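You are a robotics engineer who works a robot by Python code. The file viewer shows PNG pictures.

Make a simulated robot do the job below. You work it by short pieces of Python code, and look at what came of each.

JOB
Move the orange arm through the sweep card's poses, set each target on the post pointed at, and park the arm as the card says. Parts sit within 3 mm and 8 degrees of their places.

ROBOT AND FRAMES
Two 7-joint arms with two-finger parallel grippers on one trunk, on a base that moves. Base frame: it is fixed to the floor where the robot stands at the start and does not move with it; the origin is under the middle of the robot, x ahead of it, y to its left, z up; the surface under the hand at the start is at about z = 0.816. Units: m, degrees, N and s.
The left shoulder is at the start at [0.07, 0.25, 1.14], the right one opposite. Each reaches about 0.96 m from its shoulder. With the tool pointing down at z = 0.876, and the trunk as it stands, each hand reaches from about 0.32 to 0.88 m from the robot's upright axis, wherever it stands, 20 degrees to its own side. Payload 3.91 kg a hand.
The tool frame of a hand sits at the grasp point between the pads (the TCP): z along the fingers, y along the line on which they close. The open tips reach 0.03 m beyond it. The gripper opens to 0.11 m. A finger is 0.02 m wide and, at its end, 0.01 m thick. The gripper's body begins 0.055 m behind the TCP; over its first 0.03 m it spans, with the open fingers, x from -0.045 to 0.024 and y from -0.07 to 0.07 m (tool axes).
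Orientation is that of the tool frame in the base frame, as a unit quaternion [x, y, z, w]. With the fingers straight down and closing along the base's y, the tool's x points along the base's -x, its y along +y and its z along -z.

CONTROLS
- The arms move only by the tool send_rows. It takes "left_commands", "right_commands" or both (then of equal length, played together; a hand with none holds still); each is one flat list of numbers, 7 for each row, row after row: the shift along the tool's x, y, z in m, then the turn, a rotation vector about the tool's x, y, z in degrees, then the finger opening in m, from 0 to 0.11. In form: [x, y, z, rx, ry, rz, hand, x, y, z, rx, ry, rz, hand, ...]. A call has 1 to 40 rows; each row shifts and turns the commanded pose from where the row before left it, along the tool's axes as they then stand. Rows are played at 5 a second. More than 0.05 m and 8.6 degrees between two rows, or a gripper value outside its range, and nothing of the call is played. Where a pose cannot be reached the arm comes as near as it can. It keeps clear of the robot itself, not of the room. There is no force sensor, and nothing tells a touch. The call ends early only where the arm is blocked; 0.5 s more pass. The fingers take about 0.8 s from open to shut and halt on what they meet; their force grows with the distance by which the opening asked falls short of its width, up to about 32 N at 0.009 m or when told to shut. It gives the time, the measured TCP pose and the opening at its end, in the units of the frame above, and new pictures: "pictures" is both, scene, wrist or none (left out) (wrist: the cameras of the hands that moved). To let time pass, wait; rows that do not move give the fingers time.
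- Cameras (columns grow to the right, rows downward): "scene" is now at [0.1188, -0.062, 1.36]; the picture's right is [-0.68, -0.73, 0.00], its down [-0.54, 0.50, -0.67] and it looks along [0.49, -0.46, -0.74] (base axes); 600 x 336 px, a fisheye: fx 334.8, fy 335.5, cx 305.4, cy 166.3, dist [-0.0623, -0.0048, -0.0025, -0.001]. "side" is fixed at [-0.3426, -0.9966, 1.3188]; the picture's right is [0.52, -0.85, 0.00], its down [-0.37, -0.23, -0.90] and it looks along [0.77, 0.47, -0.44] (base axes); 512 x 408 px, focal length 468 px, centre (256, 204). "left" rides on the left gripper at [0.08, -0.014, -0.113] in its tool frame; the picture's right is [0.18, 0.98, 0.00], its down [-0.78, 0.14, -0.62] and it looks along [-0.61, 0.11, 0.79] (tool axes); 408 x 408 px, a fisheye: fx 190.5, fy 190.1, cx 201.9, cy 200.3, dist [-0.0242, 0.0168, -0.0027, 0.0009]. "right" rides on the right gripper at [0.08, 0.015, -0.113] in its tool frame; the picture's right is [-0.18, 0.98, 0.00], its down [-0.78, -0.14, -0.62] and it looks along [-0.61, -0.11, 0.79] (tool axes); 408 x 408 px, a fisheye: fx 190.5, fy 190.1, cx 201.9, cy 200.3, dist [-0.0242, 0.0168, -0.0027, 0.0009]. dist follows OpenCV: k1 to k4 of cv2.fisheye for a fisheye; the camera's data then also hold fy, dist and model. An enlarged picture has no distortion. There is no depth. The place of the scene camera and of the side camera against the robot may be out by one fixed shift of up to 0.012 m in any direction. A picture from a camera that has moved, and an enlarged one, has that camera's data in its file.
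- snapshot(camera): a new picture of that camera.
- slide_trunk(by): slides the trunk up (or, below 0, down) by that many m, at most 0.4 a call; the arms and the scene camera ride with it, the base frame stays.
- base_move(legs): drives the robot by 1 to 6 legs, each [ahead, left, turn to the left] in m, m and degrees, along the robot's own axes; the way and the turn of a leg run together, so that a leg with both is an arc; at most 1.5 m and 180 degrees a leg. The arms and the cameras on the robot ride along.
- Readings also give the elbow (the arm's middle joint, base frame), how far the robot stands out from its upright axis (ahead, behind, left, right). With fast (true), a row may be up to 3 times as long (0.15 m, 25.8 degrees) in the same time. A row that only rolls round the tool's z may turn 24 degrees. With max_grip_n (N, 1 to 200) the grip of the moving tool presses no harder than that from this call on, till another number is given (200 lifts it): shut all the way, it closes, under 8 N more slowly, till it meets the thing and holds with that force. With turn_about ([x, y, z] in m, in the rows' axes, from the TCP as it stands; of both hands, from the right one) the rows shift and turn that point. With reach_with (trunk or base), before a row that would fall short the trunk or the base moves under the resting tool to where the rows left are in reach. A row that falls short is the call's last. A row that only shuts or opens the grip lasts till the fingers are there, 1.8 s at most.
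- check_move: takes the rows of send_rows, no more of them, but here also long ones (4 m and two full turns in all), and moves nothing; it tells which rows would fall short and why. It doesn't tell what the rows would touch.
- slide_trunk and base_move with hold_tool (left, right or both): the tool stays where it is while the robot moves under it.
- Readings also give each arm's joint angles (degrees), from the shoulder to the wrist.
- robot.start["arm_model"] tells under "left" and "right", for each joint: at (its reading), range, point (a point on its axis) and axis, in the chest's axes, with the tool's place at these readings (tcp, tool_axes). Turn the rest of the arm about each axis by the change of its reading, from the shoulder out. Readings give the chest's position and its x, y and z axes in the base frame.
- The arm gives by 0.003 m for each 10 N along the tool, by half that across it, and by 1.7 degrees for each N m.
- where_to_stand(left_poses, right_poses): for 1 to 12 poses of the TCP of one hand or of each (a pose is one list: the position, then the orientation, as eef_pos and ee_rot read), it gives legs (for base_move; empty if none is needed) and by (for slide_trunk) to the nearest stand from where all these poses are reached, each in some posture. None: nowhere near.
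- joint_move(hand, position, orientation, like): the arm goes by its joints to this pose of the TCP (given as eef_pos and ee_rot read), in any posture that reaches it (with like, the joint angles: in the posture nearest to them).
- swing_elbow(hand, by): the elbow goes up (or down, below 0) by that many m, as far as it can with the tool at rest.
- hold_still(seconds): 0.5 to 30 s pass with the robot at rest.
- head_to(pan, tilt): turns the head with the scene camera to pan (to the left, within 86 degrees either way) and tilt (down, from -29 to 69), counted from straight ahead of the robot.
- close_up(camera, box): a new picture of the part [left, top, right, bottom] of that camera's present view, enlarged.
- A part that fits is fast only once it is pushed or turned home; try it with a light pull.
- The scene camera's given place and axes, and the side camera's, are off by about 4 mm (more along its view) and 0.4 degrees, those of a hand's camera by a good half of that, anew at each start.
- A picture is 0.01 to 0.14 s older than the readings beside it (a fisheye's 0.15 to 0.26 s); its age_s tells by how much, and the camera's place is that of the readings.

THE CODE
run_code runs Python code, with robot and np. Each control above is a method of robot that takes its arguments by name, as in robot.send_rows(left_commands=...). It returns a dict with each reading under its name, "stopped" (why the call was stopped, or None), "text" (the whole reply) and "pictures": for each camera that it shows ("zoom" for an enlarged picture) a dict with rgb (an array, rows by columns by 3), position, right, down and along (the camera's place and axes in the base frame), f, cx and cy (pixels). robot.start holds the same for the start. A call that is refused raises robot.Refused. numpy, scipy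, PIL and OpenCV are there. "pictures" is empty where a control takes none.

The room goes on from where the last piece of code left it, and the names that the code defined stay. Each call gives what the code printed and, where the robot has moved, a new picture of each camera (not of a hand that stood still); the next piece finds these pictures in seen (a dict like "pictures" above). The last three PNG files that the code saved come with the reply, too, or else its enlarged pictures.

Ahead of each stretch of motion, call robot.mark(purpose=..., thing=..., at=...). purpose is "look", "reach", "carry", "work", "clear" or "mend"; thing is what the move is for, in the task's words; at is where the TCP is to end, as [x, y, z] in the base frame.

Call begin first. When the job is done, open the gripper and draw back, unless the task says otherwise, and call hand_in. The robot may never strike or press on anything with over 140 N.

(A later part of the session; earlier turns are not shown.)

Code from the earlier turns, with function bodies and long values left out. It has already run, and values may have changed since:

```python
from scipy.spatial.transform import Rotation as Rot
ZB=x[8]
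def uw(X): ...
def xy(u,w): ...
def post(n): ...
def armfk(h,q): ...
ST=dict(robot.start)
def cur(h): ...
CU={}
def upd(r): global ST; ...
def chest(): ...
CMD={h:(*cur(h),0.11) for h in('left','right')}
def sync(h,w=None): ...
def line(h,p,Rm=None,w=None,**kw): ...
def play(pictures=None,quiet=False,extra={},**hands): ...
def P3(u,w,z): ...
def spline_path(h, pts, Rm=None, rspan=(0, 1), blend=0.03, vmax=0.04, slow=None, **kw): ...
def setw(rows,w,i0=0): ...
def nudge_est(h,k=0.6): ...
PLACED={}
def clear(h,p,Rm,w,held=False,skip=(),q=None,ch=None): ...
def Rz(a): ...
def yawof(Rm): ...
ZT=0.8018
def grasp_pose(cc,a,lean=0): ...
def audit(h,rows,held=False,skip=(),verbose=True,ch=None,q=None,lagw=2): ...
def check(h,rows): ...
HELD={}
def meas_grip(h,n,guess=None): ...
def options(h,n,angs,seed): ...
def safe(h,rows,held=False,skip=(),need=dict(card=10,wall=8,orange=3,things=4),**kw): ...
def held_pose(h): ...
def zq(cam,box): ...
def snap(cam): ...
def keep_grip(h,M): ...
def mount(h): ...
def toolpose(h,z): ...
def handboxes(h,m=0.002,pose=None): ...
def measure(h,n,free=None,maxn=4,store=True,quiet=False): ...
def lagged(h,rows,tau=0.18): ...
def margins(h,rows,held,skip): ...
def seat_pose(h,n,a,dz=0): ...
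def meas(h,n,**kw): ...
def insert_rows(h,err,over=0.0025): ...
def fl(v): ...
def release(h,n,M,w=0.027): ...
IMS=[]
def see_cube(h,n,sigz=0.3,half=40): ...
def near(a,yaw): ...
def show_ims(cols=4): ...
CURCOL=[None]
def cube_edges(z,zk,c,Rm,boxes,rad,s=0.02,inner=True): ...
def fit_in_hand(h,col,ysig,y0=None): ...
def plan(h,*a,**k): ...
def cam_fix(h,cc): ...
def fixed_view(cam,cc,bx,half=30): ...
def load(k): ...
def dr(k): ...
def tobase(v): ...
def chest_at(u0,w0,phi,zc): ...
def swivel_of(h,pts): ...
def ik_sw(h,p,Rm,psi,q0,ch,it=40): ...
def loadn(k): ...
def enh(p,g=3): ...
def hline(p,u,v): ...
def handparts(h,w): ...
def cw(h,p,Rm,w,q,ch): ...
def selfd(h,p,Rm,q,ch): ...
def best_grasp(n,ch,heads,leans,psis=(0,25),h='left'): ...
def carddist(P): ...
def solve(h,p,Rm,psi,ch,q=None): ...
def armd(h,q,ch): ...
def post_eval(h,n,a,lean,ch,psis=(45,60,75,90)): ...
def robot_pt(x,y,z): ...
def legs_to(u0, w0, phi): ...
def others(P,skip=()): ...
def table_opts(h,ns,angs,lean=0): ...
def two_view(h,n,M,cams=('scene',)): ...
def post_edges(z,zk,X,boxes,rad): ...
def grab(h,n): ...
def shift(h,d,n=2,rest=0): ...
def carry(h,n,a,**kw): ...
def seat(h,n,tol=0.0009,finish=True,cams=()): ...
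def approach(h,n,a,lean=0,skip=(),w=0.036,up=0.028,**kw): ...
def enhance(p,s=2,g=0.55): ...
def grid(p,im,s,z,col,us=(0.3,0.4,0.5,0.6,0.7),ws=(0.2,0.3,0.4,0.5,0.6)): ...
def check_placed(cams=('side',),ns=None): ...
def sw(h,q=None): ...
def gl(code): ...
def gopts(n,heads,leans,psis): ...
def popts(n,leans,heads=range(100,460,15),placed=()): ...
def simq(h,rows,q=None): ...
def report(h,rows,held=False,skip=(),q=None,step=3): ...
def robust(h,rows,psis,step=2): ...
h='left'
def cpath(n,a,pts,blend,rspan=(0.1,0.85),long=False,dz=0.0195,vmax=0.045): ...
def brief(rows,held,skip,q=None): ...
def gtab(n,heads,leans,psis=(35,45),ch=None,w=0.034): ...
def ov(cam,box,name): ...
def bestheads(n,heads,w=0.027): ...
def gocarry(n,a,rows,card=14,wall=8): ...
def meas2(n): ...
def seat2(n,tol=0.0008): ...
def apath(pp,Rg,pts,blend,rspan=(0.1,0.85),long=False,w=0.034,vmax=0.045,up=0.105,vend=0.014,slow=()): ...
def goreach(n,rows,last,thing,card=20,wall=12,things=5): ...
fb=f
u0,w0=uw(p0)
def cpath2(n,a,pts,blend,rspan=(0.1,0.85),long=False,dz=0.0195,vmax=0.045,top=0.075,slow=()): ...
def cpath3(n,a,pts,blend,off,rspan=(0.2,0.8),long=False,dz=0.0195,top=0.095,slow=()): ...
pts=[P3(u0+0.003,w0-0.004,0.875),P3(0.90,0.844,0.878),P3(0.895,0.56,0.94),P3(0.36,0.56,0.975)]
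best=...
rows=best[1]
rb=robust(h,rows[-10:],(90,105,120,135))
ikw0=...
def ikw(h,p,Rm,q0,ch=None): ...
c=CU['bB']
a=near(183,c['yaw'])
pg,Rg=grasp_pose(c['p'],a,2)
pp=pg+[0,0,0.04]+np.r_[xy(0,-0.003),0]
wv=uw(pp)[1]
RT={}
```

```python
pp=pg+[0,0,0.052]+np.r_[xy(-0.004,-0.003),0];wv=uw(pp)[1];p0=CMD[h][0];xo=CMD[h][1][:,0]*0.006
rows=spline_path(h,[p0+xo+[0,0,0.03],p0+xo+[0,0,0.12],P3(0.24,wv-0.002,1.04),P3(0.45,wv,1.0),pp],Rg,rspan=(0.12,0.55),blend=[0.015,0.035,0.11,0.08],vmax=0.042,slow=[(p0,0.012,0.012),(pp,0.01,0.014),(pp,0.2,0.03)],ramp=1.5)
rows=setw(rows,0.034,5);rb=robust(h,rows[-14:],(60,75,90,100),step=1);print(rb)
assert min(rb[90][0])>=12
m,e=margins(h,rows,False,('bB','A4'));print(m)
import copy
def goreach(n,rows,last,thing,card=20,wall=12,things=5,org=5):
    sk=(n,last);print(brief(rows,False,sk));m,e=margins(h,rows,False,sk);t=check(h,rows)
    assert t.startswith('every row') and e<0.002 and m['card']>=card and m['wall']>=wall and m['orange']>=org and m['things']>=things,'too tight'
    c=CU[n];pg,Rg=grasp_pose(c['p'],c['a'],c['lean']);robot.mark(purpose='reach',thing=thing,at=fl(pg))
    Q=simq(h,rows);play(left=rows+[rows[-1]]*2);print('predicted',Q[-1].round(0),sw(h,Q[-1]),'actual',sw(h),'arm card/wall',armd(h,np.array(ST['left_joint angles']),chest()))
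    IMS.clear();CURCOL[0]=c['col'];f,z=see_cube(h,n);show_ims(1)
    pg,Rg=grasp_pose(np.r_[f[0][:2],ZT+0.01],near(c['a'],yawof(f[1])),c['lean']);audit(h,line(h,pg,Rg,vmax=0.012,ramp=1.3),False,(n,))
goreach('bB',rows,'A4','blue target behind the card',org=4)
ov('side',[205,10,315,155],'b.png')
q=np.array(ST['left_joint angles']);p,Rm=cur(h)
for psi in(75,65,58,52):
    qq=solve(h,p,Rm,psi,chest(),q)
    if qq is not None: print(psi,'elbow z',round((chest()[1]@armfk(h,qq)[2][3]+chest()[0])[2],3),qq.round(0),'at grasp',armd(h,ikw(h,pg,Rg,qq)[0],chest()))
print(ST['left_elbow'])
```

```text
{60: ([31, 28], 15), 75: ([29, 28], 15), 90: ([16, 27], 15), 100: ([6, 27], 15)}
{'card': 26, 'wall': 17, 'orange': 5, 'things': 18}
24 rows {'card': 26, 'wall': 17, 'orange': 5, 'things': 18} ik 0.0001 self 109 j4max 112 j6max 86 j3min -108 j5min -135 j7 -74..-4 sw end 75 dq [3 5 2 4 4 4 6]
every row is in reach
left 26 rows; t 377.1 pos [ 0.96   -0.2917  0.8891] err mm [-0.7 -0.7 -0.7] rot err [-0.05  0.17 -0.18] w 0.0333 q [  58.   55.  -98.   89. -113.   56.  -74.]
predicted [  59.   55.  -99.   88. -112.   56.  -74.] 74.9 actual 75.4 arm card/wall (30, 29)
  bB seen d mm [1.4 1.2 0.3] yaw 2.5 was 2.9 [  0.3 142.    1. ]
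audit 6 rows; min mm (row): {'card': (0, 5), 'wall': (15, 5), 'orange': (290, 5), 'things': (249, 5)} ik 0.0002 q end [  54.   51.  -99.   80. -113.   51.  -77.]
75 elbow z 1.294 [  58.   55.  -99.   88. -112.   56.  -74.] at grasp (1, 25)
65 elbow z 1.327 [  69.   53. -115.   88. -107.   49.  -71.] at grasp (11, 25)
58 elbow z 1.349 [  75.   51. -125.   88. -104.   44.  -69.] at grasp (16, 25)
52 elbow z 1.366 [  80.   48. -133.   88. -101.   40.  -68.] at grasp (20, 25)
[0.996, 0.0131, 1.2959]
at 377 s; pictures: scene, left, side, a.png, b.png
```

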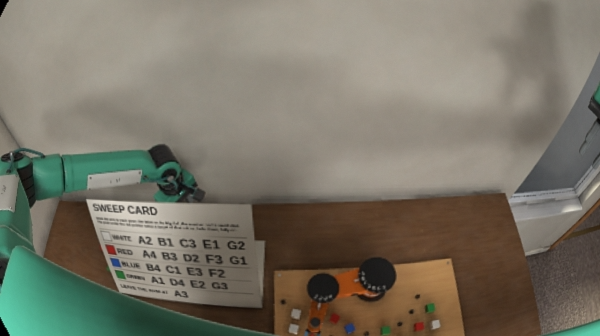

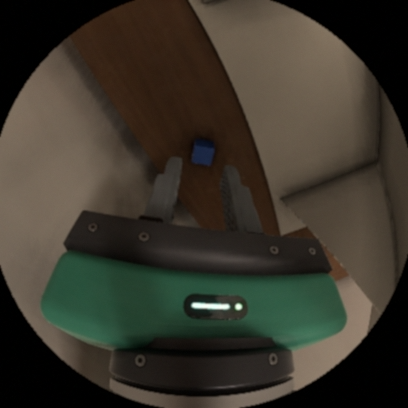

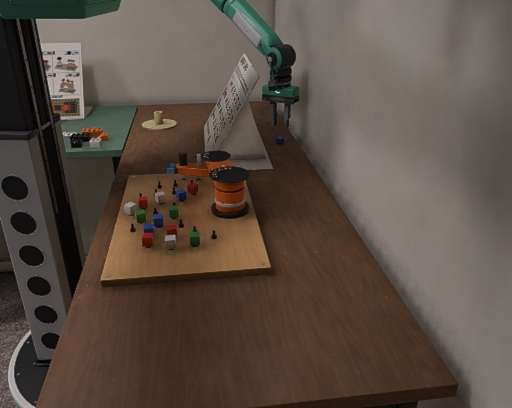

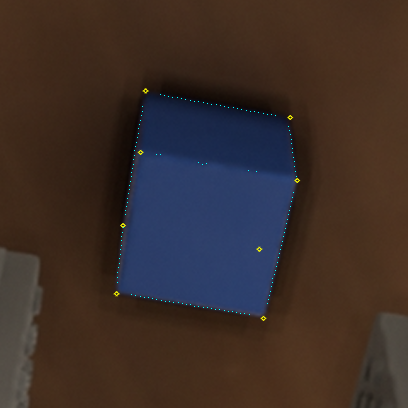

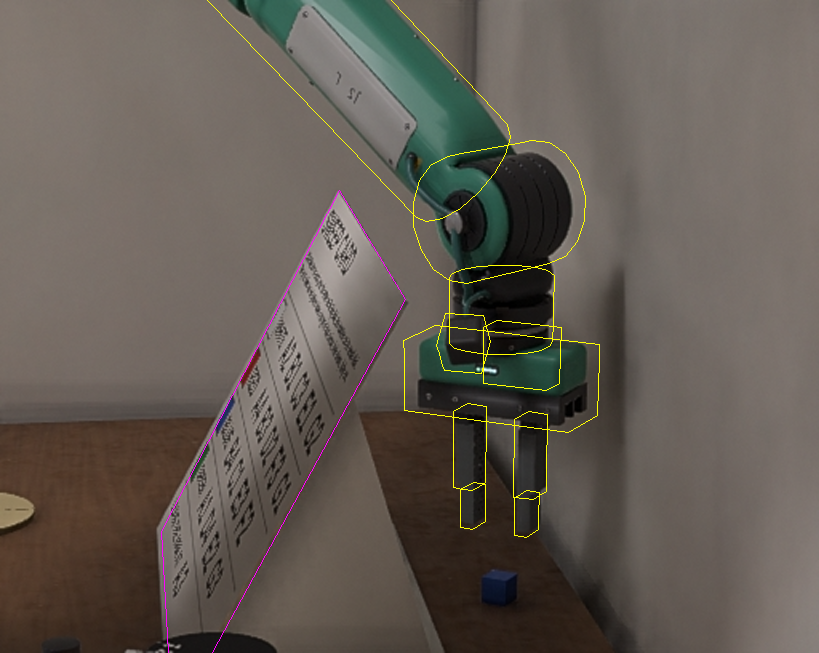

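```python
r=upd(robot.swing_elbow(hand='left',by=0.065));sync(h);print(r['stopped'],sw(h),ST['left_joint angles'],cur(h)[0])
c['lean']=1;pg,Rg=grasp_pose(c['p'],c['a'],1)
rows=line(h,pg,Rg,vmax=0.012,ramp=1.3);m,e=audit(h,rows,False,('bB',))
assert m['card'][0]>=14 and m['wall'][0]>=10
IMS.clear();grab(h,'bB');print(HELD[h]['c'],sw(h),armd(h,np.array(ST['left_joint angles']),chest()));show_ims(2)
bestheads('C1',range(105,150,5))
nudge_est(h,0.5);p0=CMD[h][0];u0,w0=uw(p0)
for off in[(0,0),(0,-0.008)]:
    rows=cpath3('C1',122,[P3(u0-0.003,w0-0.004,0.90),P3(0.45,w0-0.005,1.0),P3(0.24,w0-0.008,1.04),P3(0.21,0.60,1.0)],[0.03,0.06,0.11,0.06],off,rspan=(0.45,0.87),top=0.10,slow=[(p0,0.2,0.03)])
    print(brief(rows,True,('bB','C1')))
report(h,rows,True,('bB','C1'),step=2)
```

```text
None 54.8 [78.3, 49.6, -129.8, 88.7, -102.6, 42.1, -68.0] [ 0.9598 -0.2922  0.8892]
audit 6 rows; min mm (row): {'card': (17, 5), 'wall': (13, 5), 'orange': (291, 5), 'things': (251, 5)} ik 0.0002 q end [  67.   48. -120.   79. -103.   42.  -74.]
  bB seen d mm [0.  1.8 0.1] yaw 2.8 was 2.9 [  0.13 143.     1.  ]
left 8 rows; t 381.2 pos [ 0.9669 -0.2883  0.8386] err mm [0.8 0.6 0.8] rot err [ 0.21 -0.14 -0.03] w 0.0191 q [  68.   48. -122.   80. -103.   41.  -73.]
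  in hand mm [-0.48 -0.2  26.81] [  0.44 145.     0.97]
[-0.0005 -0.0002  0.0268] 57.5 (16, 26)
C1 [(105, np.float64(7.0), np.float64(19.7), 143), (110, np.float64(9.4), np.float64(20.3), 144), (115, np.float64(11.7), np.float64(21.3), 146), (120, np.float64(12.9), np.float64(21.4), 149), (125, np.float64(13.0), np.float64(21.4), 152), (130, np.float64(11.6), np.float64(21.1), 155), (135, np.float64(10.1), np.float64(20.1), 156), (140, np.float64(8.7), np.float64(19.4), 157), (145, np.float64(7.4), np.float64(19.1), 159)]
27 rows {'card': 16, 'wall': 15, 'orange': 11, 'things': 27} ik 0.0001 self 20 j4max 122 j6max 78 j3min -123 j5min -142 j7 -73..-42 sw end 108 dq [6 5 2 4 5 4 4]
27 rows {'card': 16, 'wall': 15, 'orange': 12, 'things': 27} ik 0.0001 self 15 j4max 123 j6max 79 j3min -123 j5min -142 j7 -73..-41 sw end 108 dq [6 5 2 4 5 4 4]
0 [0.563 0.837] 0.843 hd 183 hand [24, 15, 293, 255] arm (18, 24) self 333 sw 58.4 [  68   48 -121   80 -103   42  -74]
2 [0.559 0.834] 0.885 hd 183 hand [33, 18, 300, 263] arm (32, 27) self 339 sw 61.4 [  71   52 -120   87 -104   46  -72]
4 [0.526 0.833] 0.931 hd 183 hand [33, 19, 294, 1000] arm (46, 29) self 332 sw 65.4 [  76   52 -119   94 -105   52  -67]
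6 [0.482 0.832] 0.97 hd 183 hand [24, 20, 288, 1000] arm (72, 31) self 323 sw 69.0 [  80   50 -118   98 -105   57  -62]
8 [0.431 0.832] 1.0 hd 183 hand [25, 20, 279, 1000] arm (95, 34) self 313 sw 71.8 [  82   46 -116  100 -104   61  -57]
10 [0.35  0.831] 1.019 hd 183 hand [27, 21, 236, 1000] arm (113, 38) self 304 sw 74.7 [  83   36 -113   99 -102   64  -50]
12 [0.268 0.807] 1.03 hd 182 hand [38, 46, 184, 1000] arm (131, 67) self 291 sw 77.1 [  82   27 -112   97 -102   67  -43]
14 [0.228 0.732] 1.023 hd 169 hand [52, 127, 113, 1000] arm (134, 95) self 262 sw 78.2 [  82   21 -114  105 -106   68  -42]
16 [0.217 0.656] 1.01 hd 154 hand [87, 211, 67, 1000] arm (137, 94) self 178 sw 78.9 [  80   17 -117  112 -112   68  -44]
18 [0.212 0.581] 0.998 hd 138 hand [127, 289, 55, 1000] arm (149, 97) self 112 sw 81.2 [  78   12 -120  118 -119   69  -47]
20 [0.214 0.495] 0.986 hd 124 hand [176, 376, 43, 1000] arm (146, 113) self 37 sw 89.6 [  71    7 -122  123 -127   76  -48]
22 [0.216 0.452] 0.932 hd 122 hand [184, 418, 28, 1000] arm (74, 146) self 46 sw 101.3 [  59    6 -123  119 -136   79  -50]
24 [0.216 0.455] 0.893 hd 122 hand [168, 415, 16, 37] arm (57, 166) self 85 sw 106.4 [  53    9 -122  114 -141   78  -55]
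26 [0.216 0.46 ] 0.88 hd 122 hand [159, 411, 12, 27] arm (57, 175) self 98 sw 108.5 [  50   10 -120  112 -142   78  -58]
at 381 s; pictures: scene, left, side, a.png
```

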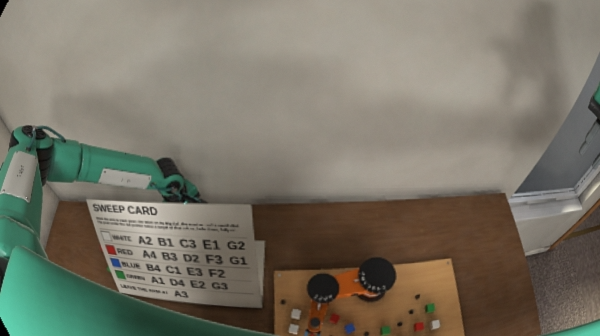

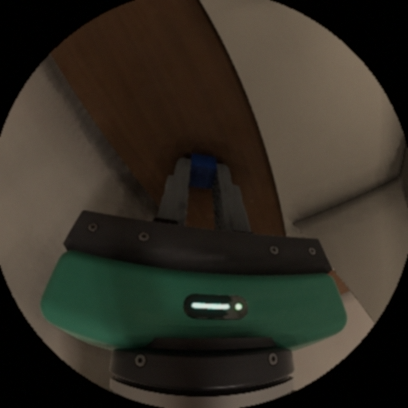

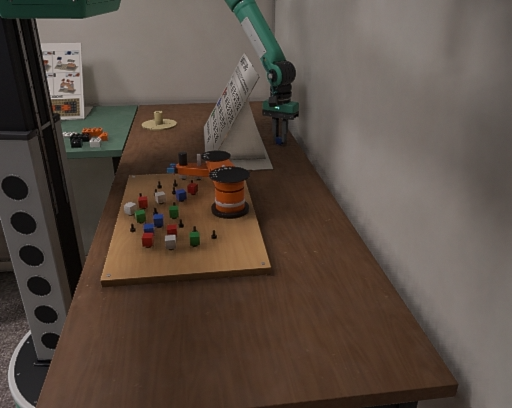

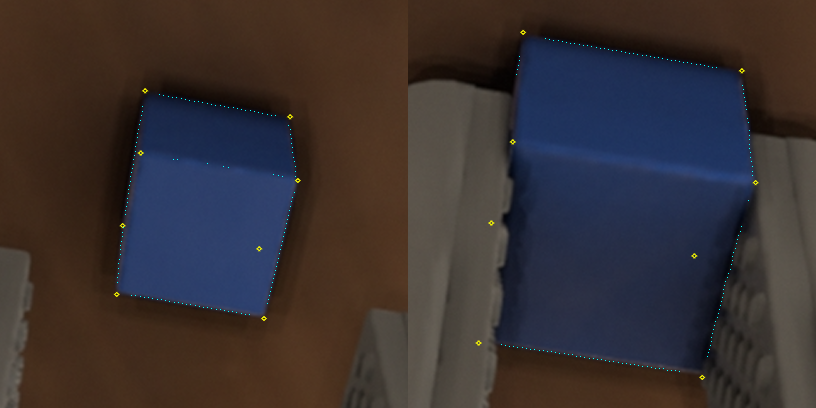

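```python
rows=cpath3('C1',122,[P3(u0-0.003,w0-0.004,0.90),P3(0.45,w0-0.005,1.0),P3(0.24,w0-0.008,1.035),P3(0.215,0.62,0.985)],[0.03,0.06,0.11,0.06],(0,-0.006),rspan=(0.45,0.87),top=0.085,slow=[(p0,0.2,0.03)])
rb=robust(h,rows[-10:],(80,95,110,125));print(rb);assert min(rb[110][0])>25 and min(rb[125][0])>20
gocarry('C1',122,rows)
```

```text
{80: ([119, 97], 6), 95: ([76, 118], 6), 110: ([57, 158], 6), 125: ([57, 211], 6)}
27 rows {'card': 16, 'wall': 15, 'orange': 12, 'things': 27} ik 0.0001 self 25 j4max 122 j6max 79 j3min -122 j5min -142 j7 -73..-43 sw end 109 dq [6 5 2 4 5 4 4]
every row is in reach
left 29 rows; t 387.5 pos [ 0.4591 -0.2184  0.8795] err mm [ 0.7 -0.5 -0.7] rot err [-0.09 -0.27  0.1 ] w 0.0191 q [  64.    0. -134.  112. -136.   67.  -44.]
predicted [  50.   10. -120.  112. -142.   78.  -58.] 108.6 actual 88.1
  C1 posts 6 d [ 1.5 -0.2 -0.3  0.5  0.7  1.4] fit [  0.25 129.     0.99] slip [ 0.2  0.  -0. ] ERR [ 1.07  0.75 19.51] tilt [-0.4 -0.2]
at 388 s; pictures: scene, left, side, a.png
```

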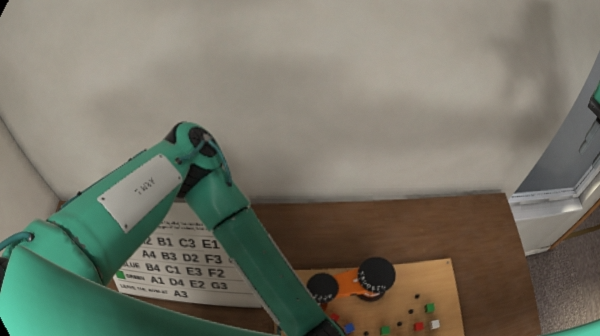

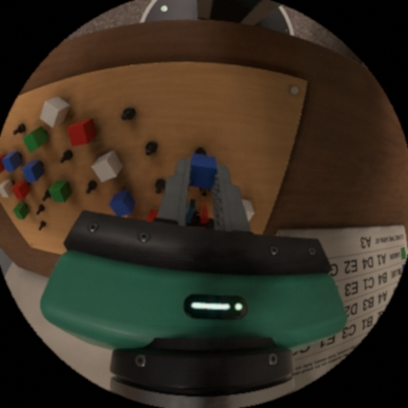

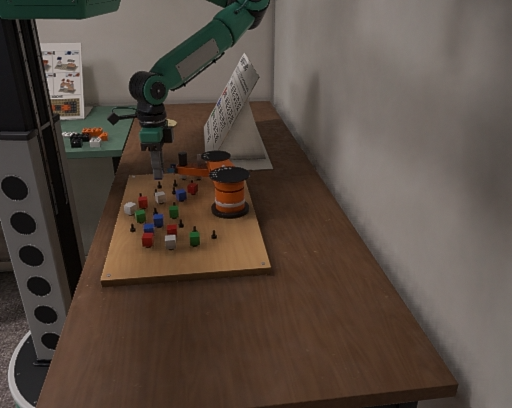

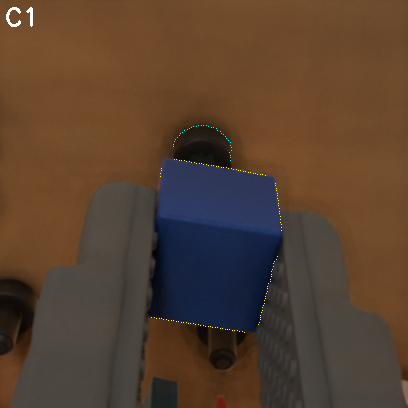

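```python
IMS.clear();M=seat(h,'C1');show_ims(2);print(PLACED['C1'],ST['left_width'],sw(h))
ch=chest()
gopts('rX',[160.2,250.2,340.2],[0],[40,55,70])
gopts('gB',[391.5],[12,15,18],[40,55,70])
gopts('gB',[211.5],[-28],[40,55,70])
for lean,heads in[(15,[205,215,225,235,245,355,365,375,385,395]),(-28,[255,265,275,285,295])]:
    for a in heads:
        p,Rm=grasp_pose(np.r_[post('A1'),ZB+0.016],a,lean);cl=clear(h,p,Rm,0.027,skip=('A1',));o=[]
        for psi in(85,100):
            q=solve(h,p,Rm,psi,ch,np.array([60,20,-115,110,-135,70,np.clip(a-195,-170,170)]))
            o.append(None if q is None else (armd(h,q,ch)[0],int(q[5]),int(q[6])))
        print('A1',a,lean,{k:round(v*1e3) for k,v in cl.items() if k!='wall'},o)
```

```text
C1 posts 6 d [ 1.5 -0.2 -0.3  0.6  0.7  1.4] fit [  0.24 130.     0.98] slip [ 0.2  0.  -0. ] ERR [ 1.07  0.75 19.51] tilt [-0.4 -0.2]
  C1 posts 5 d [ 1.2 -0.2 -1.3  0.8 -0.1  1.2] fit [  0.28 129.     1.  ] slip [ 0.2  0.  -0. ] ERR [ 0.17 -0.12 13.75] tilt [-0.4 -0.2]
  C1 posts 5 d [ 1.5 -0.3  0.4  0.2  0.1  1.4] fit [  0.18 128.     1.  ] slip [ 0.2  0.  -0. ] ERR [-0.43  0.31 -0.08] tilt [-0.3 -0.3]
{'col': 'blue', 'yaw': np.float64(31.550626213953166), 'err': array([-0.0004,  0.0003, -0.0001])} 0.0268 92.1
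rX 160 0 {'card': 12, 'wall': 135, 'things': 57} [(40, (40, 143), -115, 30, -142), (55, (40, 143), -74, 39, -141), (70, (40, 144), -40, 48, -143)]
rX 250 0 {'card': 30, 'wall': 107, 'things': 36} [(40, (40, 143), -115, 30, -52), (55, (40, 142), -74, 39, -51), (70, (40, 144), -40, 48, -53)]
rX 340 0 {'card': 43, 'wall': 98, 'things': 57} [(40, (40, 143), -115, 30, 37), (55, (40, 143), -74, 39, 38), (70, (41, 144), -40, 48, 36)]
gB 392 12 {'card': 12, 'wall': 184, 'things': 36} [(40, (37, 202), -98, 29, 74), (55, (36, 206), -47, 39, 79), (70, (35, 206), -19, 49, 79)]
gB 392 15 {'card': 17, 'wall': 183, 'things': 35} [(40, (46, 196), -96, 31, 66), (55, (45, 200), -46, 40, 73), (70, (45, 201), -19, 50, 74)]
gB 392 18 {'card': 22, 'wall': 182, 'things': 34} [(40, (54, 191), -93, 34, 60), (55, (54, 195), -46, 42, 67), (70, (54, 197), -20, 51, 70)]
gB 212 -28 {'card': 14, 'wall': 179, 'things': 31} [(40, (81, 182), -87, 45, -136), (55, (82, 183), -49, 51, -128), (70, (82, 185), -24, 58, -123)]
A1 205 15 {'card': 40, 'orange': 9, 'things': 16} [(63, 75, 12), (64, 84, 3)]
A1 215 15 {'card': 43, 'orange': 13, 'things': 12} [(59, 74, 19), (61, 84, 11)]
A1 225 15 {'card': 40, 'orange': 15, 'things': 9} [(54, 73, 26), (57, 83, 19)]
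A1 235 15 {'card': 32, 'orange': 13, 'things': 6} [(49, 72, 33), (52, 82, 27)]
A1 245 15 {'card': 22, 'orange': 9, 'things': 7} [(44, 71, 41), (46, 81, 35)]
A1 355 15 {'card': -3, 'orange': 25, 'things': 26} [(17, 48, 141), (18, 58, 132)]
A1 365 15 {'card': -3, 'orange': 36, 'things': 24} [(22, 47, 153), (24, 57, 144)]
A1 375 15 {'card': 13, 'orange': 39, 'things': 21} [(28, 46, 167), (30, 55, 156)]
A1 385 15 {'card': 10, 'orange': 43, 'things': 19} [None, (37, 55, 168)]
A1 395 15 {'card': 2, 'orange': 47, 'things': 15} [(43, 47, -165), None]
A1 255 -28 {'card': 6, 'orange': 39, 'things': 9} [None, None]
A1 265 -28 {'card': 15, 'orange': 32, 'things': 10} [None, None]
A1 275 -28 {'card': 21, 'orange': 27, 'things': 10} [None, None]
A1 285 -28 {'card': 25, 'orange': 21, 'things': 8} [None, None]
A1 295 -28 {'card': 27, 'orange': 14, 'things': 6} [None, None]
at 391 s; pictures: scene, left, side, a.png
```

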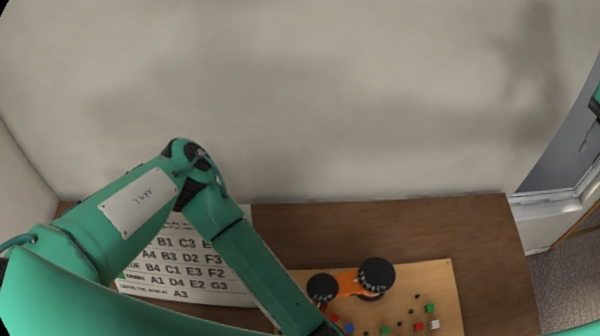

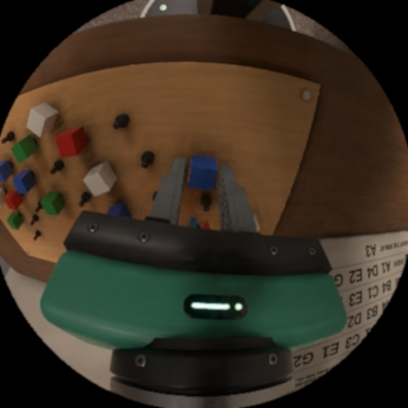

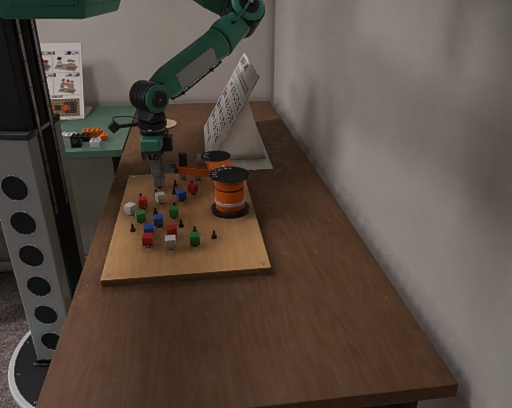

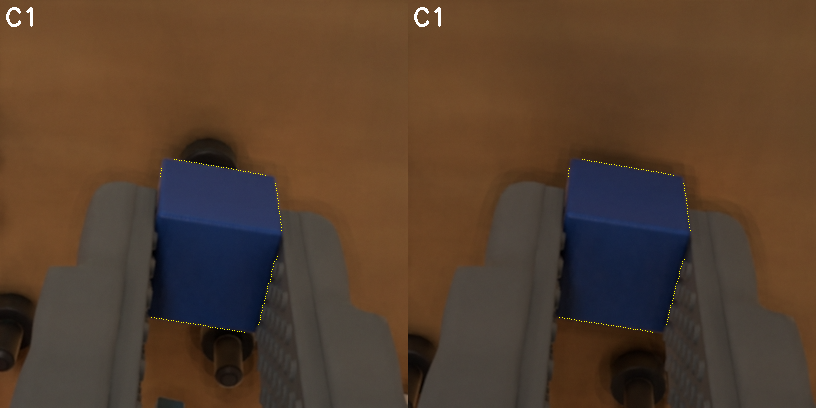

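```python
ikw=ikw0
c=CU['rX'];a=near(250,c['yaw']);pg,Rg=grasp_pose(c['p'],a,0);c.update(a=a,lean=0);pp=pg+[0,0,0.028]
rows=apath(pp,Rg,[P3(0.36,0.545,0.965),P3(0.91,0.55,0.93),P3(0.905,0.735,0.885)],[0.08,0.12,0.04],rspan=(0.12,0.85),up=0.085,w=0.036)
print(brief(rows,False,('rX','C1')));report(h,rows,False,('rX','C1'),step=2);rb=robust(h,rows[-10:],(45,60,75,90));print(rb)
```

```text
29 rows {'card': 30, 'wall': 104, 'orange': 14, 'things': 21} ik 0.0002 self 39 j4max 135 j6max 72 j3min -146 j5min -149 j7 -64..-34 sw end 31 dq [ 4  8  3  8 10  3  5]
0 [0.215 0.459] 0.865 hd 122 hand [153, 412, 14, 21] arm (79, 152) self 110 sw 91.9 [  60    2 -133  110 -138   68  -47]
2 [0.215 0.459] 0.896 hd 122 hand [164, 412, 15, 37] arm (93, 142) self 82 sw 91.7 [  63    3 -131  114 -136   70  -46]
4 [0.244 0.476] 0.949 hd 122 hand [156, 395, 33, 1000] arm (130, 119) self 39 sw 87.8 [  69    7 -129  124 -134   72  -46]
6 [0.32  0.519] 0.959 hd 131 hand [108, 354, 69, 1000] arm (144, 110) self 54 sw 79.4 [  73   22 -132  130 -138   68  -44]
8 [0.403 0.543] 0.961 hd 145 hand [82, 325, 150, 1000] arm (150, 136) self 61 sw 70.3 [  75   38 -136  134 -143   64  -40]
10 [0.482 0.546] 0.957 hd 161 hand [74, 318, 217, 1000] arm (147, 195) self 78 sw 60.0 [  75   54 -140  135 -148   60  -36]
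12 [0.554 0.547] 0.953 hd 176 hand [70, 308, 282, 1000] arm (146, 272) self 125 sw 50.3 [  77   69 -143  134 -149   54  -34]
14 [0.624 0.547] 0.948 hd 192 hand [67, 302, 333, 1000] arm (144, 324) self 176 sw 45.5 [  80   83 -145  130 -145   48  -36]
16 [0.695 0.548] 0.944 hd 207 hand [66, 302, 393, 1000] arm (141, 313) self 231 sw 45.7 [  83   95 -144  124 -136   43  -41]
18 [0.771 0.549] 0.939 hd 223 hand [65, 303, 461, 1000] arm (141, 311) self 302 sw 46.4 [  83  103 -141  116 -124   39  -47]
20 [0.855 0.56 ] 0.931 hd 238 hand [95, 289, 545, 1000] arm (160, 306) self 390 sw 45.4 [  83  104 -139  104 -107   36  -54]
22 [0.906 0.623] 0.912 hd 249 hand [61, 214, 604, 104] arm (127, 252) self 405 sw 41.1 [  86   94 -143   88  -87   33  -58]
24 [0.905 0.706] 0.892 hd 250 hand [64, 129, 615, 82] arm (99, 167) self 393 sw 33.2 [  82   79 -145   76  -67   30  -65]
26 [0.868 0.731] 0.872 hd 250 hand [49, 104, 584, 54] arm (61, 146) self 382 sw 30.7 [  80   73 -146   75  -67   27  -59]
28 [0.849 0.728] 0.866 hd 250 hand [30, 107, 564, 40] arm (42, 144) self 381 sw 30.7 [  80   72 -146   78  -71   26  -54]
{45: ([38, 141], 6), 60: ([39, 142], 4), 75: ([41, 143], 5), 90: ([42, 146], 6)}
at 391 s; pictures: none, as the robot has not moved
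```

```python
goreach('rX',rows,'C1','last red target, beyond the card')
```

```text
29 rows {'card': 30, 'wall': 104, 'orange': 14, 'things': 21} ik 0.0002 self 39 j4max 135 j6max 72 j3min -146 j5min -149 j7 -64..-34 sw end 31 dq [ 4  8  3  8 10  3  5]
every row is in reach
left 31 rows; t 397.9 pos [ 1.1179 -0.0235  0.8671] err mm [-0.3 -0.6  1.3] rot err [-0.23  0.12  0.1 ] w 0.0363 q [  63.   77. -121.   78.  -83.   32.  -49.]
predicted [  80.   72. -146.   78.  -71.   26.  -54.] 30.7 actual 41.8 arm card/wall (40, 142)
  rX seen d mm [-1.2  3.3  0.1] yaw 70.1 was 70.2 [  0.21 165.     1.  ]
audit 4 rows; min mm (row): {'card': (30, 0), 'wall': (107, 0), 'orange': (547, 3), 'things': (34, 3)} ik 0.0002 q end [  59.   73. -121.   74.  -79.   29.  -52.]
at 398 s; pictures: scene, left, side, a.png
```

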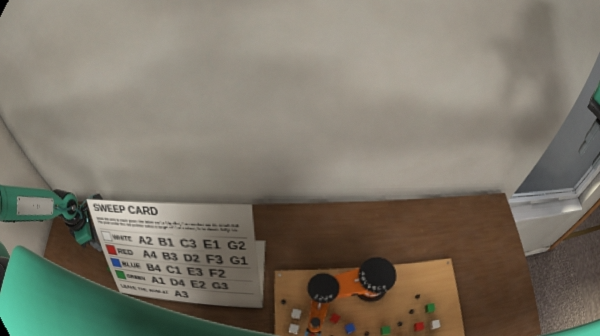

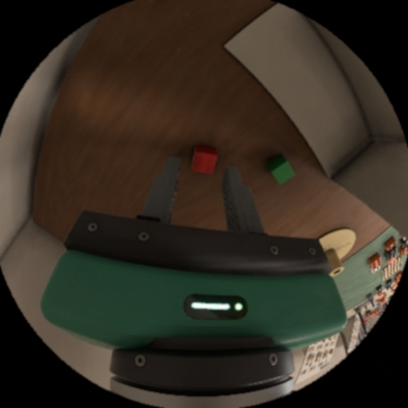

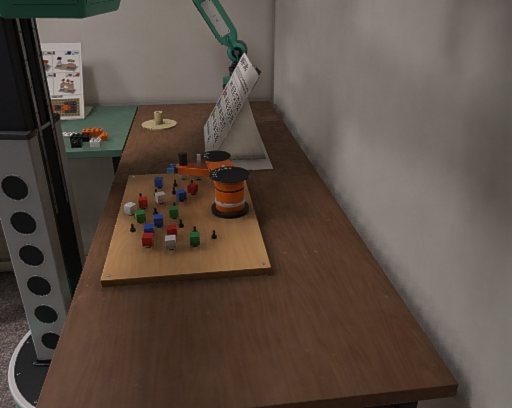

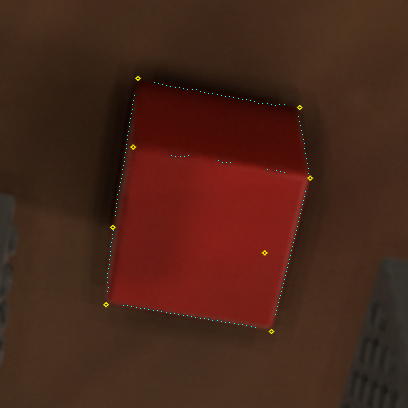

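```python
IMS.clear();CURCOL[0]='green';fg,z=see_cube(h,'gB',half=28);print(uw(fg[0]))
grab(h,'rX');print(HELD[h]['c'],sw(h));show_ims(3)
import shutil;shutil.copy('a.png','b.png')
bestheads('B3',range(185,225,5))
nudge_est(h,0.5);p0=CMD[h][0];u0,w0=uw(p0);best=None
for off in[(-0.006,-0.002),(-0.012,-0.004)]:
    r=cpath3('B3',196,[P3(u0+0.003,w0,0.875),P3(0.905,0.72,0.89),P3(0.905,0.555,0.935),P3(0.36,0.55,0.97)],[0.02,0.04,0.11,0.08],off,rspan=(0.2,0.8),top=0.095)
    m,e=margins(h,r,True,('rX','B3'));print(off,len(r),m)
    if best is None or m['orange']>best[0]: best=(m['orange'],r)
rows=best[1];rb=robust(h,rows[-10:],(90,105,120));print(rb);assert min(rb[120][0])>25
gocarry('B3',196,rows,card=20)
```

```text
gB seen d mm [-1.2  3.4  0.2] yaw 31.6 was 31.5 [  0.29 235.     1.  ]
[0.8041 0.6594]
  rX seen d mm [-1.2  3.3  0.1] yaw 70.1 was 70.2 [  0.19 163.     0.99]
left 6 rows; t 400.1 pos [ 1.1157 -0.0192  0.8386] err mm [-1.4  0.4  0.8] rot err [-0.06 -0.32 -0.04] w 0.019 q [  59.   74. -121.   74.  -80.   29.  -51.]
  in hand mm [ 0.79 -0.19 26.86] [  0.35 147.     0.95]
[ 0.0008 -0.0002  0.0269] 37.9
B3 [(185, np.float64(7.3), np.float64(11.1), 171), (190, np.float64(9.4), np.float64(11.9), 169), (195, np.float64(11.7), np.float64(12.2), 167), (200, np.float64(10.9), np.float64(12.4), 166), (205, np.float64(10.0), np.float64(12.7), 165), (210, np.float64(10.0), np.float64(11.4), 165), (215, np.float64(10.6), np.float64(10.6), 163), (220, np.float64(9.1), np.float64(10.5), 159)]
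(-0.006, -0.002) 29 {'card': 30, 'wall': 111, 'orange': 13, 'things': 17}
(-0.012, -0.004) 29 {'card': 30, 'wall': 111, 'orange': 13, 'things': 17}
{90: ([94, 114], 6), 105: ([57, 145], 6), 120: ([57, 191], 6)}
29 rows {'card': 30, 'wall': 111, 'orange': 13, 'things': 17} ik 0.0001 self 58 j4max 135 j6max 84 j3min -123 j5min -144 j7 -59..11 sw end 108 dq [ 2  8  2  8 11  5  9]
every row is in reach
left 31 rows; t 407.0 pos [ 0.4513 -0.2738  0.8779] err mm [-0.1 -0.3 -2.4] rot err [ 0.06 -0.21  0.21] w 0.019 q [  50.    9. -114.  106. -138.   77.    8.]
predicted [  51.    8. -115.  105. -137.   77.    8.] 107.7 actual 108.6
  B3 posts 4 d [ 0.4  0.1 -1.3  0.2  0.7 -0.5] fit [  0.3  124.     0.98] slip [ 0.2  0.  -0. ] ERR [-0.85 -2.21 18.71] tilt [-0.2 -0.2]
at 407 s; pictures: scene, left, side, b.png, a.png
```

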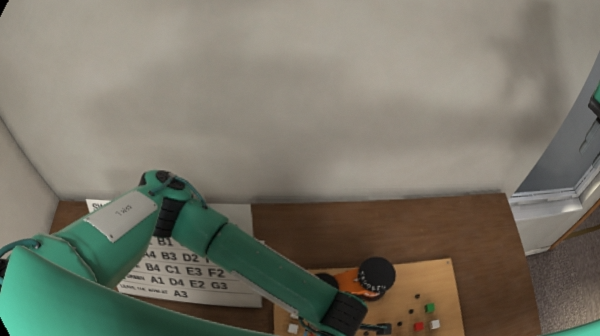

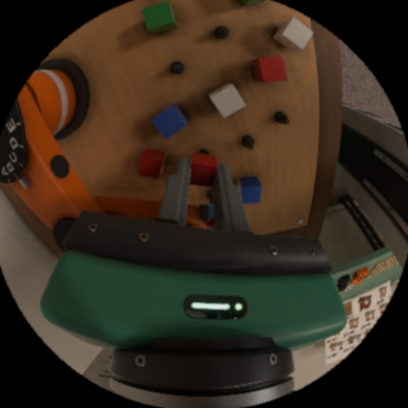

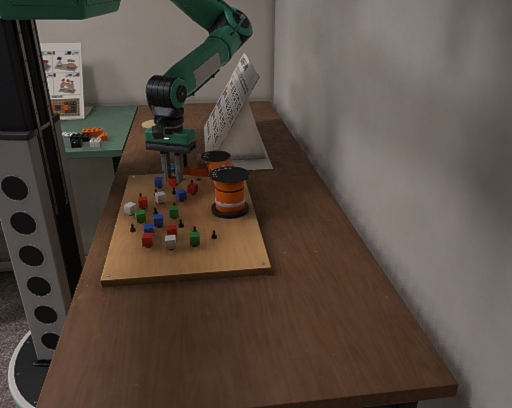

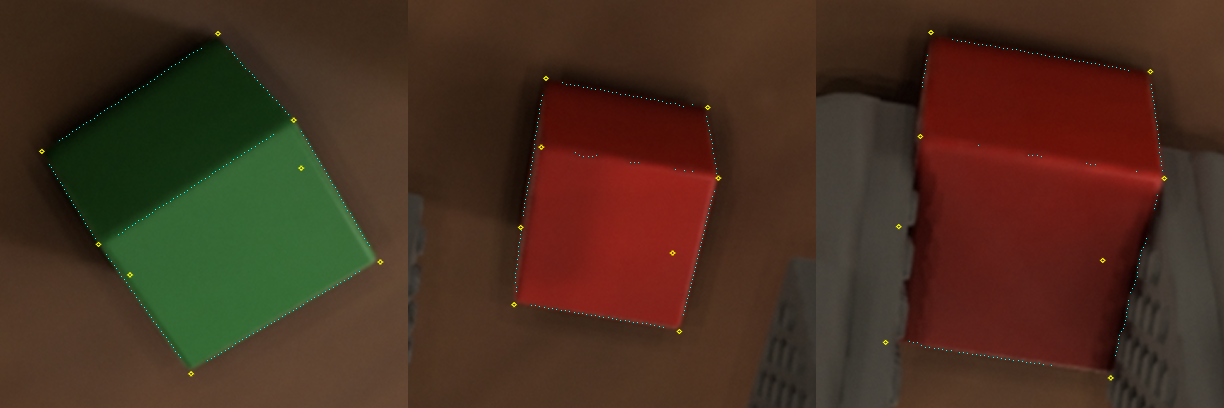

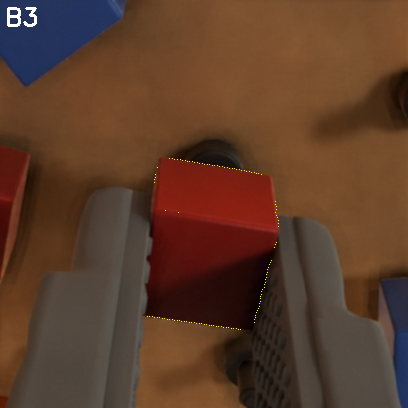

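```python
IMS.clear();M=seat(h,'B3',cams=('side',));show_ims(2);print(PLACED['B3'],ST['left_width'],sw(h))
c=CU['gB'];c['p']=(c['p']+np.r_[fg[0][:2],ZT+0.01])/2;a=near(391,c['yaw']);pg,Rg=grasp_pose(c['p'],a,16);c.update(a=a,lean=16)
pp=pg-Rg[:,2]*0.030
rows=apath(pp,Rg,[P3(0.36,0.55,0.97),P3(0.87,0.55,0.94),P3(0.865,0.665,0.90)],[0.08,0.08,0.04],rspan=(0.12,0.9),up=0.11,w=0.036,long=True)
print(np.degrees(Rot.from_matrix(CMD[h][1].T@Rg).as_rotvec()))
print(brief(rows,False,('gB','B3')));report(h,rows,False,('gB','B3'),step=2);rb=robust(h,rows[-10:],(40,55,70,85));print(rb)
```

```text
B3 posts 4 d [ 0.4  0.1 -1.3  0.2  0.8 -0.5] fit [  0.29 111.     0.97] slip [ 0.2  0.  -0. ] ERR [-0.86 -2.21 18.72] tilt [-0.2 -0.2]
  side posts 6 0.15 [-0.1 -0.  -0.1  0.1  0.1 -0.1]
  two views: ERR [-0.62 -2.24 17.87] in hand [ 0.45 -0.29 27.74] [  0.33 194.     0.98] [140, 54]
  B3 posts 5 d [ 0.1 -0.4  0.   0.4 -1.1  1.5] fit [  0.31 122.     0.95] slip [ 0.2  0.  -0. ] ERR [ 1.48  0.24 15.25] tilt [-0.1 -0.2]
  side posts 6 0.15 [-0.1 -0.  -0.1  0.1  0.1 -0.2]
  two views: ERR [ 1.61  0.28 14.65] in hand [ 0.55 -0.21 27.49] [  0.33 209.     0.95] [136, 73]
  B3 posts 4 d [-0.  -1.9 -0.5  0.7 -0.6  0.8] fit [  0.29 120.     0.98] slip [ 0.2  0.  -0. ] ERR [-0.87  0.07 14.26] tilt [-0.2 -0.2]
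  side posts 6 0.15 [-0.1  0.  -0.2  0.2  0.1 -0.1]
  two views: ERR [-0.77  0.12 13.69] in hand [ 0.56 -0.19 27.46] [  0.35 206.     0.94] [135, 71]
  B3 posts 4 d [0.5 0.7 0.2 0.  0.2 0.1] fit [  0.33 130.     0.98] slip [ 0.1  0.  -0. ] ERR [ 0.19 -0.01  0.03] tilt [-0.1 -0.1]
{'col': 'red', 'yaw': np.float64(15.721959656011308), 'err': array([ 0.0002, -0.    ,  0.    ])} 0.0272 108.9
[ 22.9223  -3.0613 163.0621]
34 rows {'card': 25, 'wall': 150, 'orange': 12, 'things': 13} ik 0.0001 self 57 j4max 132 j6max 85 j3min -114 j5min -138 j7 7..64 sw end 39 dq [3 7 2 8 9 4 5]
0 [0.176 0.497] 0.865 hd 196 hand [168, 352, 12, 13] arm (58, 181) self 127 sw 108.7 [  49    9 -115  103 -138   76    7]
2 [0.176 0.497] 0.898 hd 196 hand [178, 352, 13, 27] arm (57, 171) self 99 sw 108.5 [  51    9 -113  108 -136   79    8]
4 [0.192 0.501] 0.966 hd 196 hand [187, 348, 30, 1000] arm (67, 150) self 58 sw 107.3 [  56   12 -110  118 -132   85   11]
6 [0.273 0.525] 0.97 hd 211 hand [110, 322, 49, 1000] arm (84, 157) self 74 sw 104.2 [  55   26 -108  126 -133   83   19]
8 [0.338 0.541] 0.969 hd 227 hand [79, 302, 105, 1000] arm (115, 184) self 89 sw 99.7 [  54   39 -106  129 -133   80   26]
10 [0.394 0.548] 0.968 hd 243 hand [70, 283, 149, 1000] arm (130, 220) self 97 sw 93.6 [  52   50 -104  132 -133   75   33]
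12 [0.446 0.55 ] 0.965 hd 258 hand [69, 258, 191, 1000] arm (124, 262) self 104 sw 85.6 [  49   60 -102  132 -131   70   40]
14 [0.495 0.55 ] 0.962 hd 274 hand [54, 242, 234, 1000] arm (120, 286) self 124 sw 76.1 [  47   69 -101  132 -129   63   46]
16 [0.543 0.55 ] 0.959 hd 290 hand [46, 236, 279, 1000] arm (115, 279) self 157 sw 66.4 [  45   77 -100  130 -125   56   52]
18 [0.591 0.55 ] 0.956 hd 306 hand [45, 236, 325, 1000] arm (112, 276) self 199 sw 57.5 [  43   84 -100  127 -119   49   57]
20 [0.64 0.55] 0.954 hd 322 hand [49, 242, 370, 1000] arm (112, 276) self 248 sw 50.0 [  42   90 -100  123 -111   42   60]
22 [0.691 0.55 ] 0.951 hd 338 hand [62, 258, 420, 1000] arm (116, 282) self 300 sw 43.8 [  41   94 -101  118 -100   36   61]
24 [0.746 0.55 ] 0.947 hd 354 hand [72, 281, 477, 1000] arm (136, 295) self 351 sw 38.5 [  41   97 -103  112  -86   32   58]
26 [0.808 0.551] 0.943 hd 11 hand [72, 289, 543, 1000] arm (148, 303) self 404 sw 34.1 [  42   99 -105  103  -68   31   53]
28 [0.866 0.592] 0.925 hd 27 hand [80, 252, 613, 1000] arm (151, 260) self 407 sw 34.3 [  44   95 -106   89  -53   35   52]
30 [0.853 0.659] 0.893 hd 31 hand [59, 187, 603, 548] arm (100, 197) self 404 sw 39.4 [  45   85 -104   80  -53   37   59]
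32 [0.824 0.663] 0.869 hd 31 hand [30, 183, 572, 519] arm (67, 194) self 399 sw 39.2 [  45   82 -105   81  -55   34   64]
33 [0.819 0.663] 0.866 hd 31 hand [25, 183, 567, 514] arm (62, 195) self 399 sw 39.1 [  45   82 -105   81  -56   33   64]
{40: ([62, 194], 6), 55: ([61, 198], 4), 70: ([61, 200], 3), 85: ([61, 200], 6)}
at 411 s; pictures: scene, left, side, a.png
```

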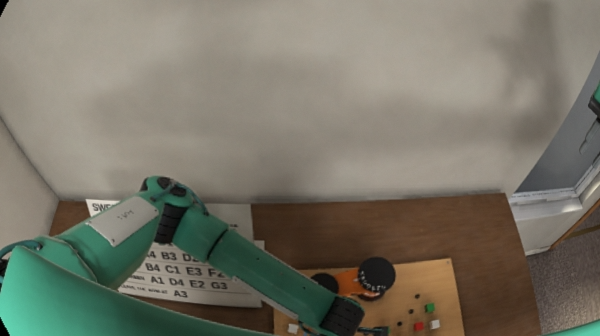

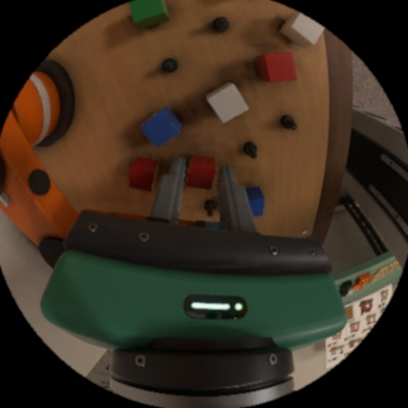

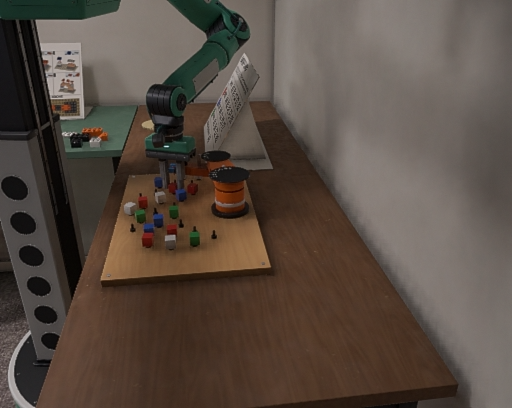

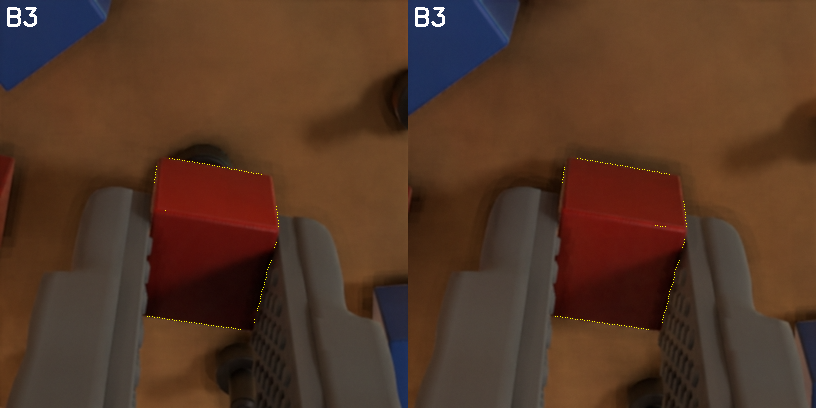

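```python
goreach('gB',rows,'B3','last green target, beside the card')
```

```text
34 rows {'card': 25, 'wall': 150, 'orange': 12, 'things': 13} ik 0.0001 self 57 j4max 132 j6max 85 j3min -114 j5min -138 j7 7..64 sw end 39 dq [3 7 2 8 9 4 5]
every row is in reach
left 36 rows; t 419.4 pos [1.0528 0.0091 0.8671] err mm [-0.8  1.   1.5] rot err [-0.14 -0.17 -0.26] w 0.0358 q [  47.   83. -108.   82.  -56.   33.   64.]
predicted [  45.   82. -105.   81.  -56.   33.   64.] 39.1 actual 38.8 arm card/wall (66, 198)
  gB seen d mm [-2.4 -2.2  0.2] yaw 31.1 was 31.5 [  0.19 181.     0.99]
audit 4 rows; min mm (row): {'card': (16, 3), 'wall': (183, 0), 'orange': (546, 3), 'things': (502, 3)} ik 0.0002 q end [  45.   78. -108.   79.  -54.   30.   64.]
at 419 s; pictures: scene, left, side, a.png
```

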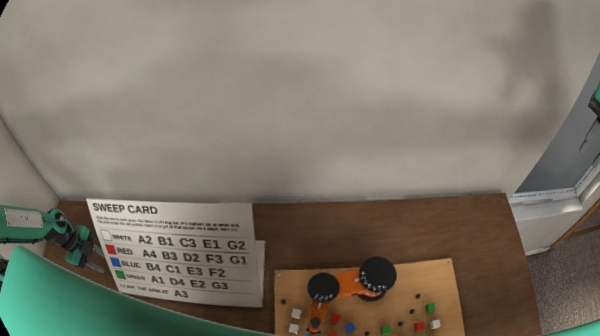

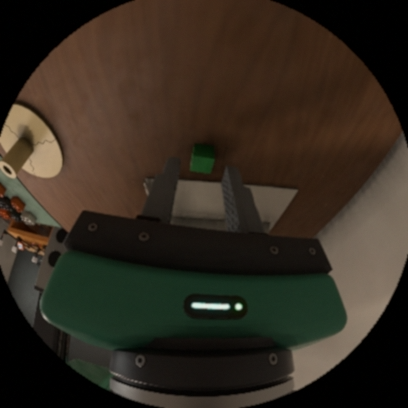

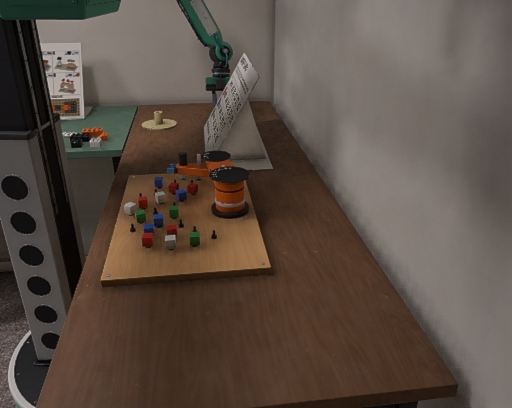

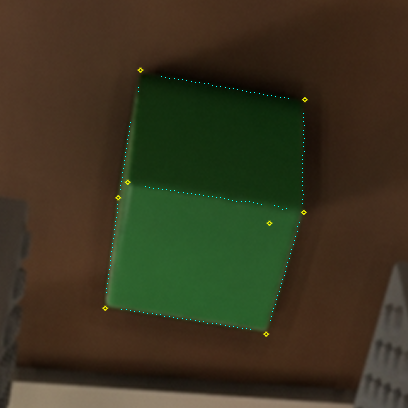

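```python
IMS.clear();grab(h,'gB');print(HELD[h]['c'],sw(h));show_ims(2)
bestheads('A1',range(205,240,4))
nudge_est(h,0.5);p0=CMD[h][0];u0,w0=uw(p0);best=None
for off in[(0,0),(0.006,0),(0.008,-0.006)]:
    r=cpath3('A1',219,[P3(u0+0.012,w0,0.875),P3(0.865,0.65,0.905),P3(0.865,0.55,0.935),P3(0.36,0.55,0.965)],[0.02,0.04,0.06,0.06],off,rspan=(0.15,0.82),top=0.085)
    m,e=margins(h,r,True,('gB','A1'));print(off,brief(r,True,('gB','A1')))
    if best is None or m['orange']>best[0]: best=(m['orange'],r)
rows=best[1];rb=robust(h,rows[-10:],(80,95,110,120));print(rb);report(h,rows,True,('gB','A1'),step=3)
```

```text
gB seen d mm [-2.4 -2.2  0.2] yaw 31.0 was 31.5 [  0.21 184.     0.99]
left 6 rows; t 421.5 pos [1.044  0.0005 0.837 ] err mm [-0.2 -1.1  0.2] rot err [0.04 0.   0.11] w 0.0195 q [  44.   78. -107.   79.  -54.   30.   63.]
  in hand mm [ 0.09 -0.08 25.45] [  0.56 159.     0.91]
[ 0.0001 -0.0001  0.0255] 37.0
A1 [(205, np.float64(8.0), np.float64(16.0), 40), (209, np.float64(10.0), np.float64(14.4), 41), (213, np.float64(11.5), np.float64(12.9), 42), (217, np.float64(12.5), np.float64(11.4), 42), (221, np.float64(13.0), np.float64(10.1), 41), (225, np.float64(13.5), np.float64(8.8), 40), (229, np.float64(13.1), np.float64(7.6), 39), (233, np.float64(12.7), np.float64(6.7), 35), (237, np.float64(11.7), np.float64(6.2), 31)]
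(0, 0) 33 rows {'card': 16, 'wall': 153, 'orange': 22, 'things': 17} ik 0.0001 self 97 j4max 130 j6max 96 j3min -108 j5min -131 j7 14..65 sw end 103 dq [2 7 2 6 9 4 5]
(0.006, 0) 33 rows {'card': 16, 'wall': 154, 'orange': 22, 'things': 17} ik 0.0001 self 96 j4max 130 j6max 96 j3min -108 j5min -131 j7 14..65 sw end 103 dq [2 7 2 6 9 4 5]
(0.008, -0.006) 33 rows {'card': 16, 'wall': 156, 'orange': 22, 'things': 17} ik 0.0001 self 95 j4max 130 j6max 96 j3min -108 j5min -131 j7 14..65 sw end 103 dq [1 7 2 6 9 4 5]
{80: ([63, 103], 6), 95: ([62, 130], 6), 110: ([67, 177], 6), 120: ([66, 215], 6)}
0 [0.809 0.663] 0.842 hd 31 hand [17, 183, 556, 530] arm (48, 195) self 394 sw 37.4 [  45   79 -108   80  -55   31   64]
3 [0.856 0.647] 0.901 hd 31 hand [65, 199, 605, 575] arm (109, 209) self 406 sw 38.9 [  47   88 -106   83  -54   37   60]
6 [0.831 0.553] 0.936 hd 15 hand [85, 284, 569, 1000] arm (146, 293) self 404 sw 34.3 [  44   98 -107  100  -67   34   54]
9 [0.754 0.55 ] 0.942 hd 351 hand [65, 266, 480, 1000] arm (116, 277) self 354 sw 41.2 [  43   96 -103  111  -90   40   60]
12 [0.688 0.55 ] 0.946 hd 327 hand [36, 235, 409, 1000] arm (93, 259) self 284 sw 49.5 [  44   90 -101  119 -106   49   59]
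15 [0.625 0.55 ] 0.949 hd 303 hand [28, 226, 340, 1000] arm (91, 257) self 213 sw 59.5 [  45   82 -100  125 -117   61   54]
18 [0.563 0.55 ] 0.953 hd 280 hand [33, 232, 279, 1000] arm (100, 268) self 153 sw 71.6 [  47   72 -101  129 -125   72   46]
21 [0.496 0.55 ] 0.957 hd 256 hand [57, 259, 214, 1000] arm (115, 257) self 111 sw 85.1 [  49   59 -103  130 -130   83   38]
24 [0.415 0.55 ] 0.962 hd 232 hand [67, 293, 150, 1000] arm (128, 198) self 97 sw 97.2 [  52   43 -106  129 -131   92   28]
27 [0.299 0.586] 0.961 hd 219 hand [50, 267, 71, 1000] arm (80, 153) self 138 sw 103.0 [  56   25 -104  117 -126   96   19]
30 [0.281 0.596] 0.892 hd 219 hand [40, 256, 34, 23] arm (65, 165) self 171 sw 103.0 [  52   21 -106  105 -130   90   15]
32 [0.281 0.596] 0.878 hd 219 hand [40, 256, 22, 17] arm (64, 169) self 173 sw 102.9 [  51   20 -107  103 -130   88   15]
at 422 s; pictures: scene, left, side, a.png
```

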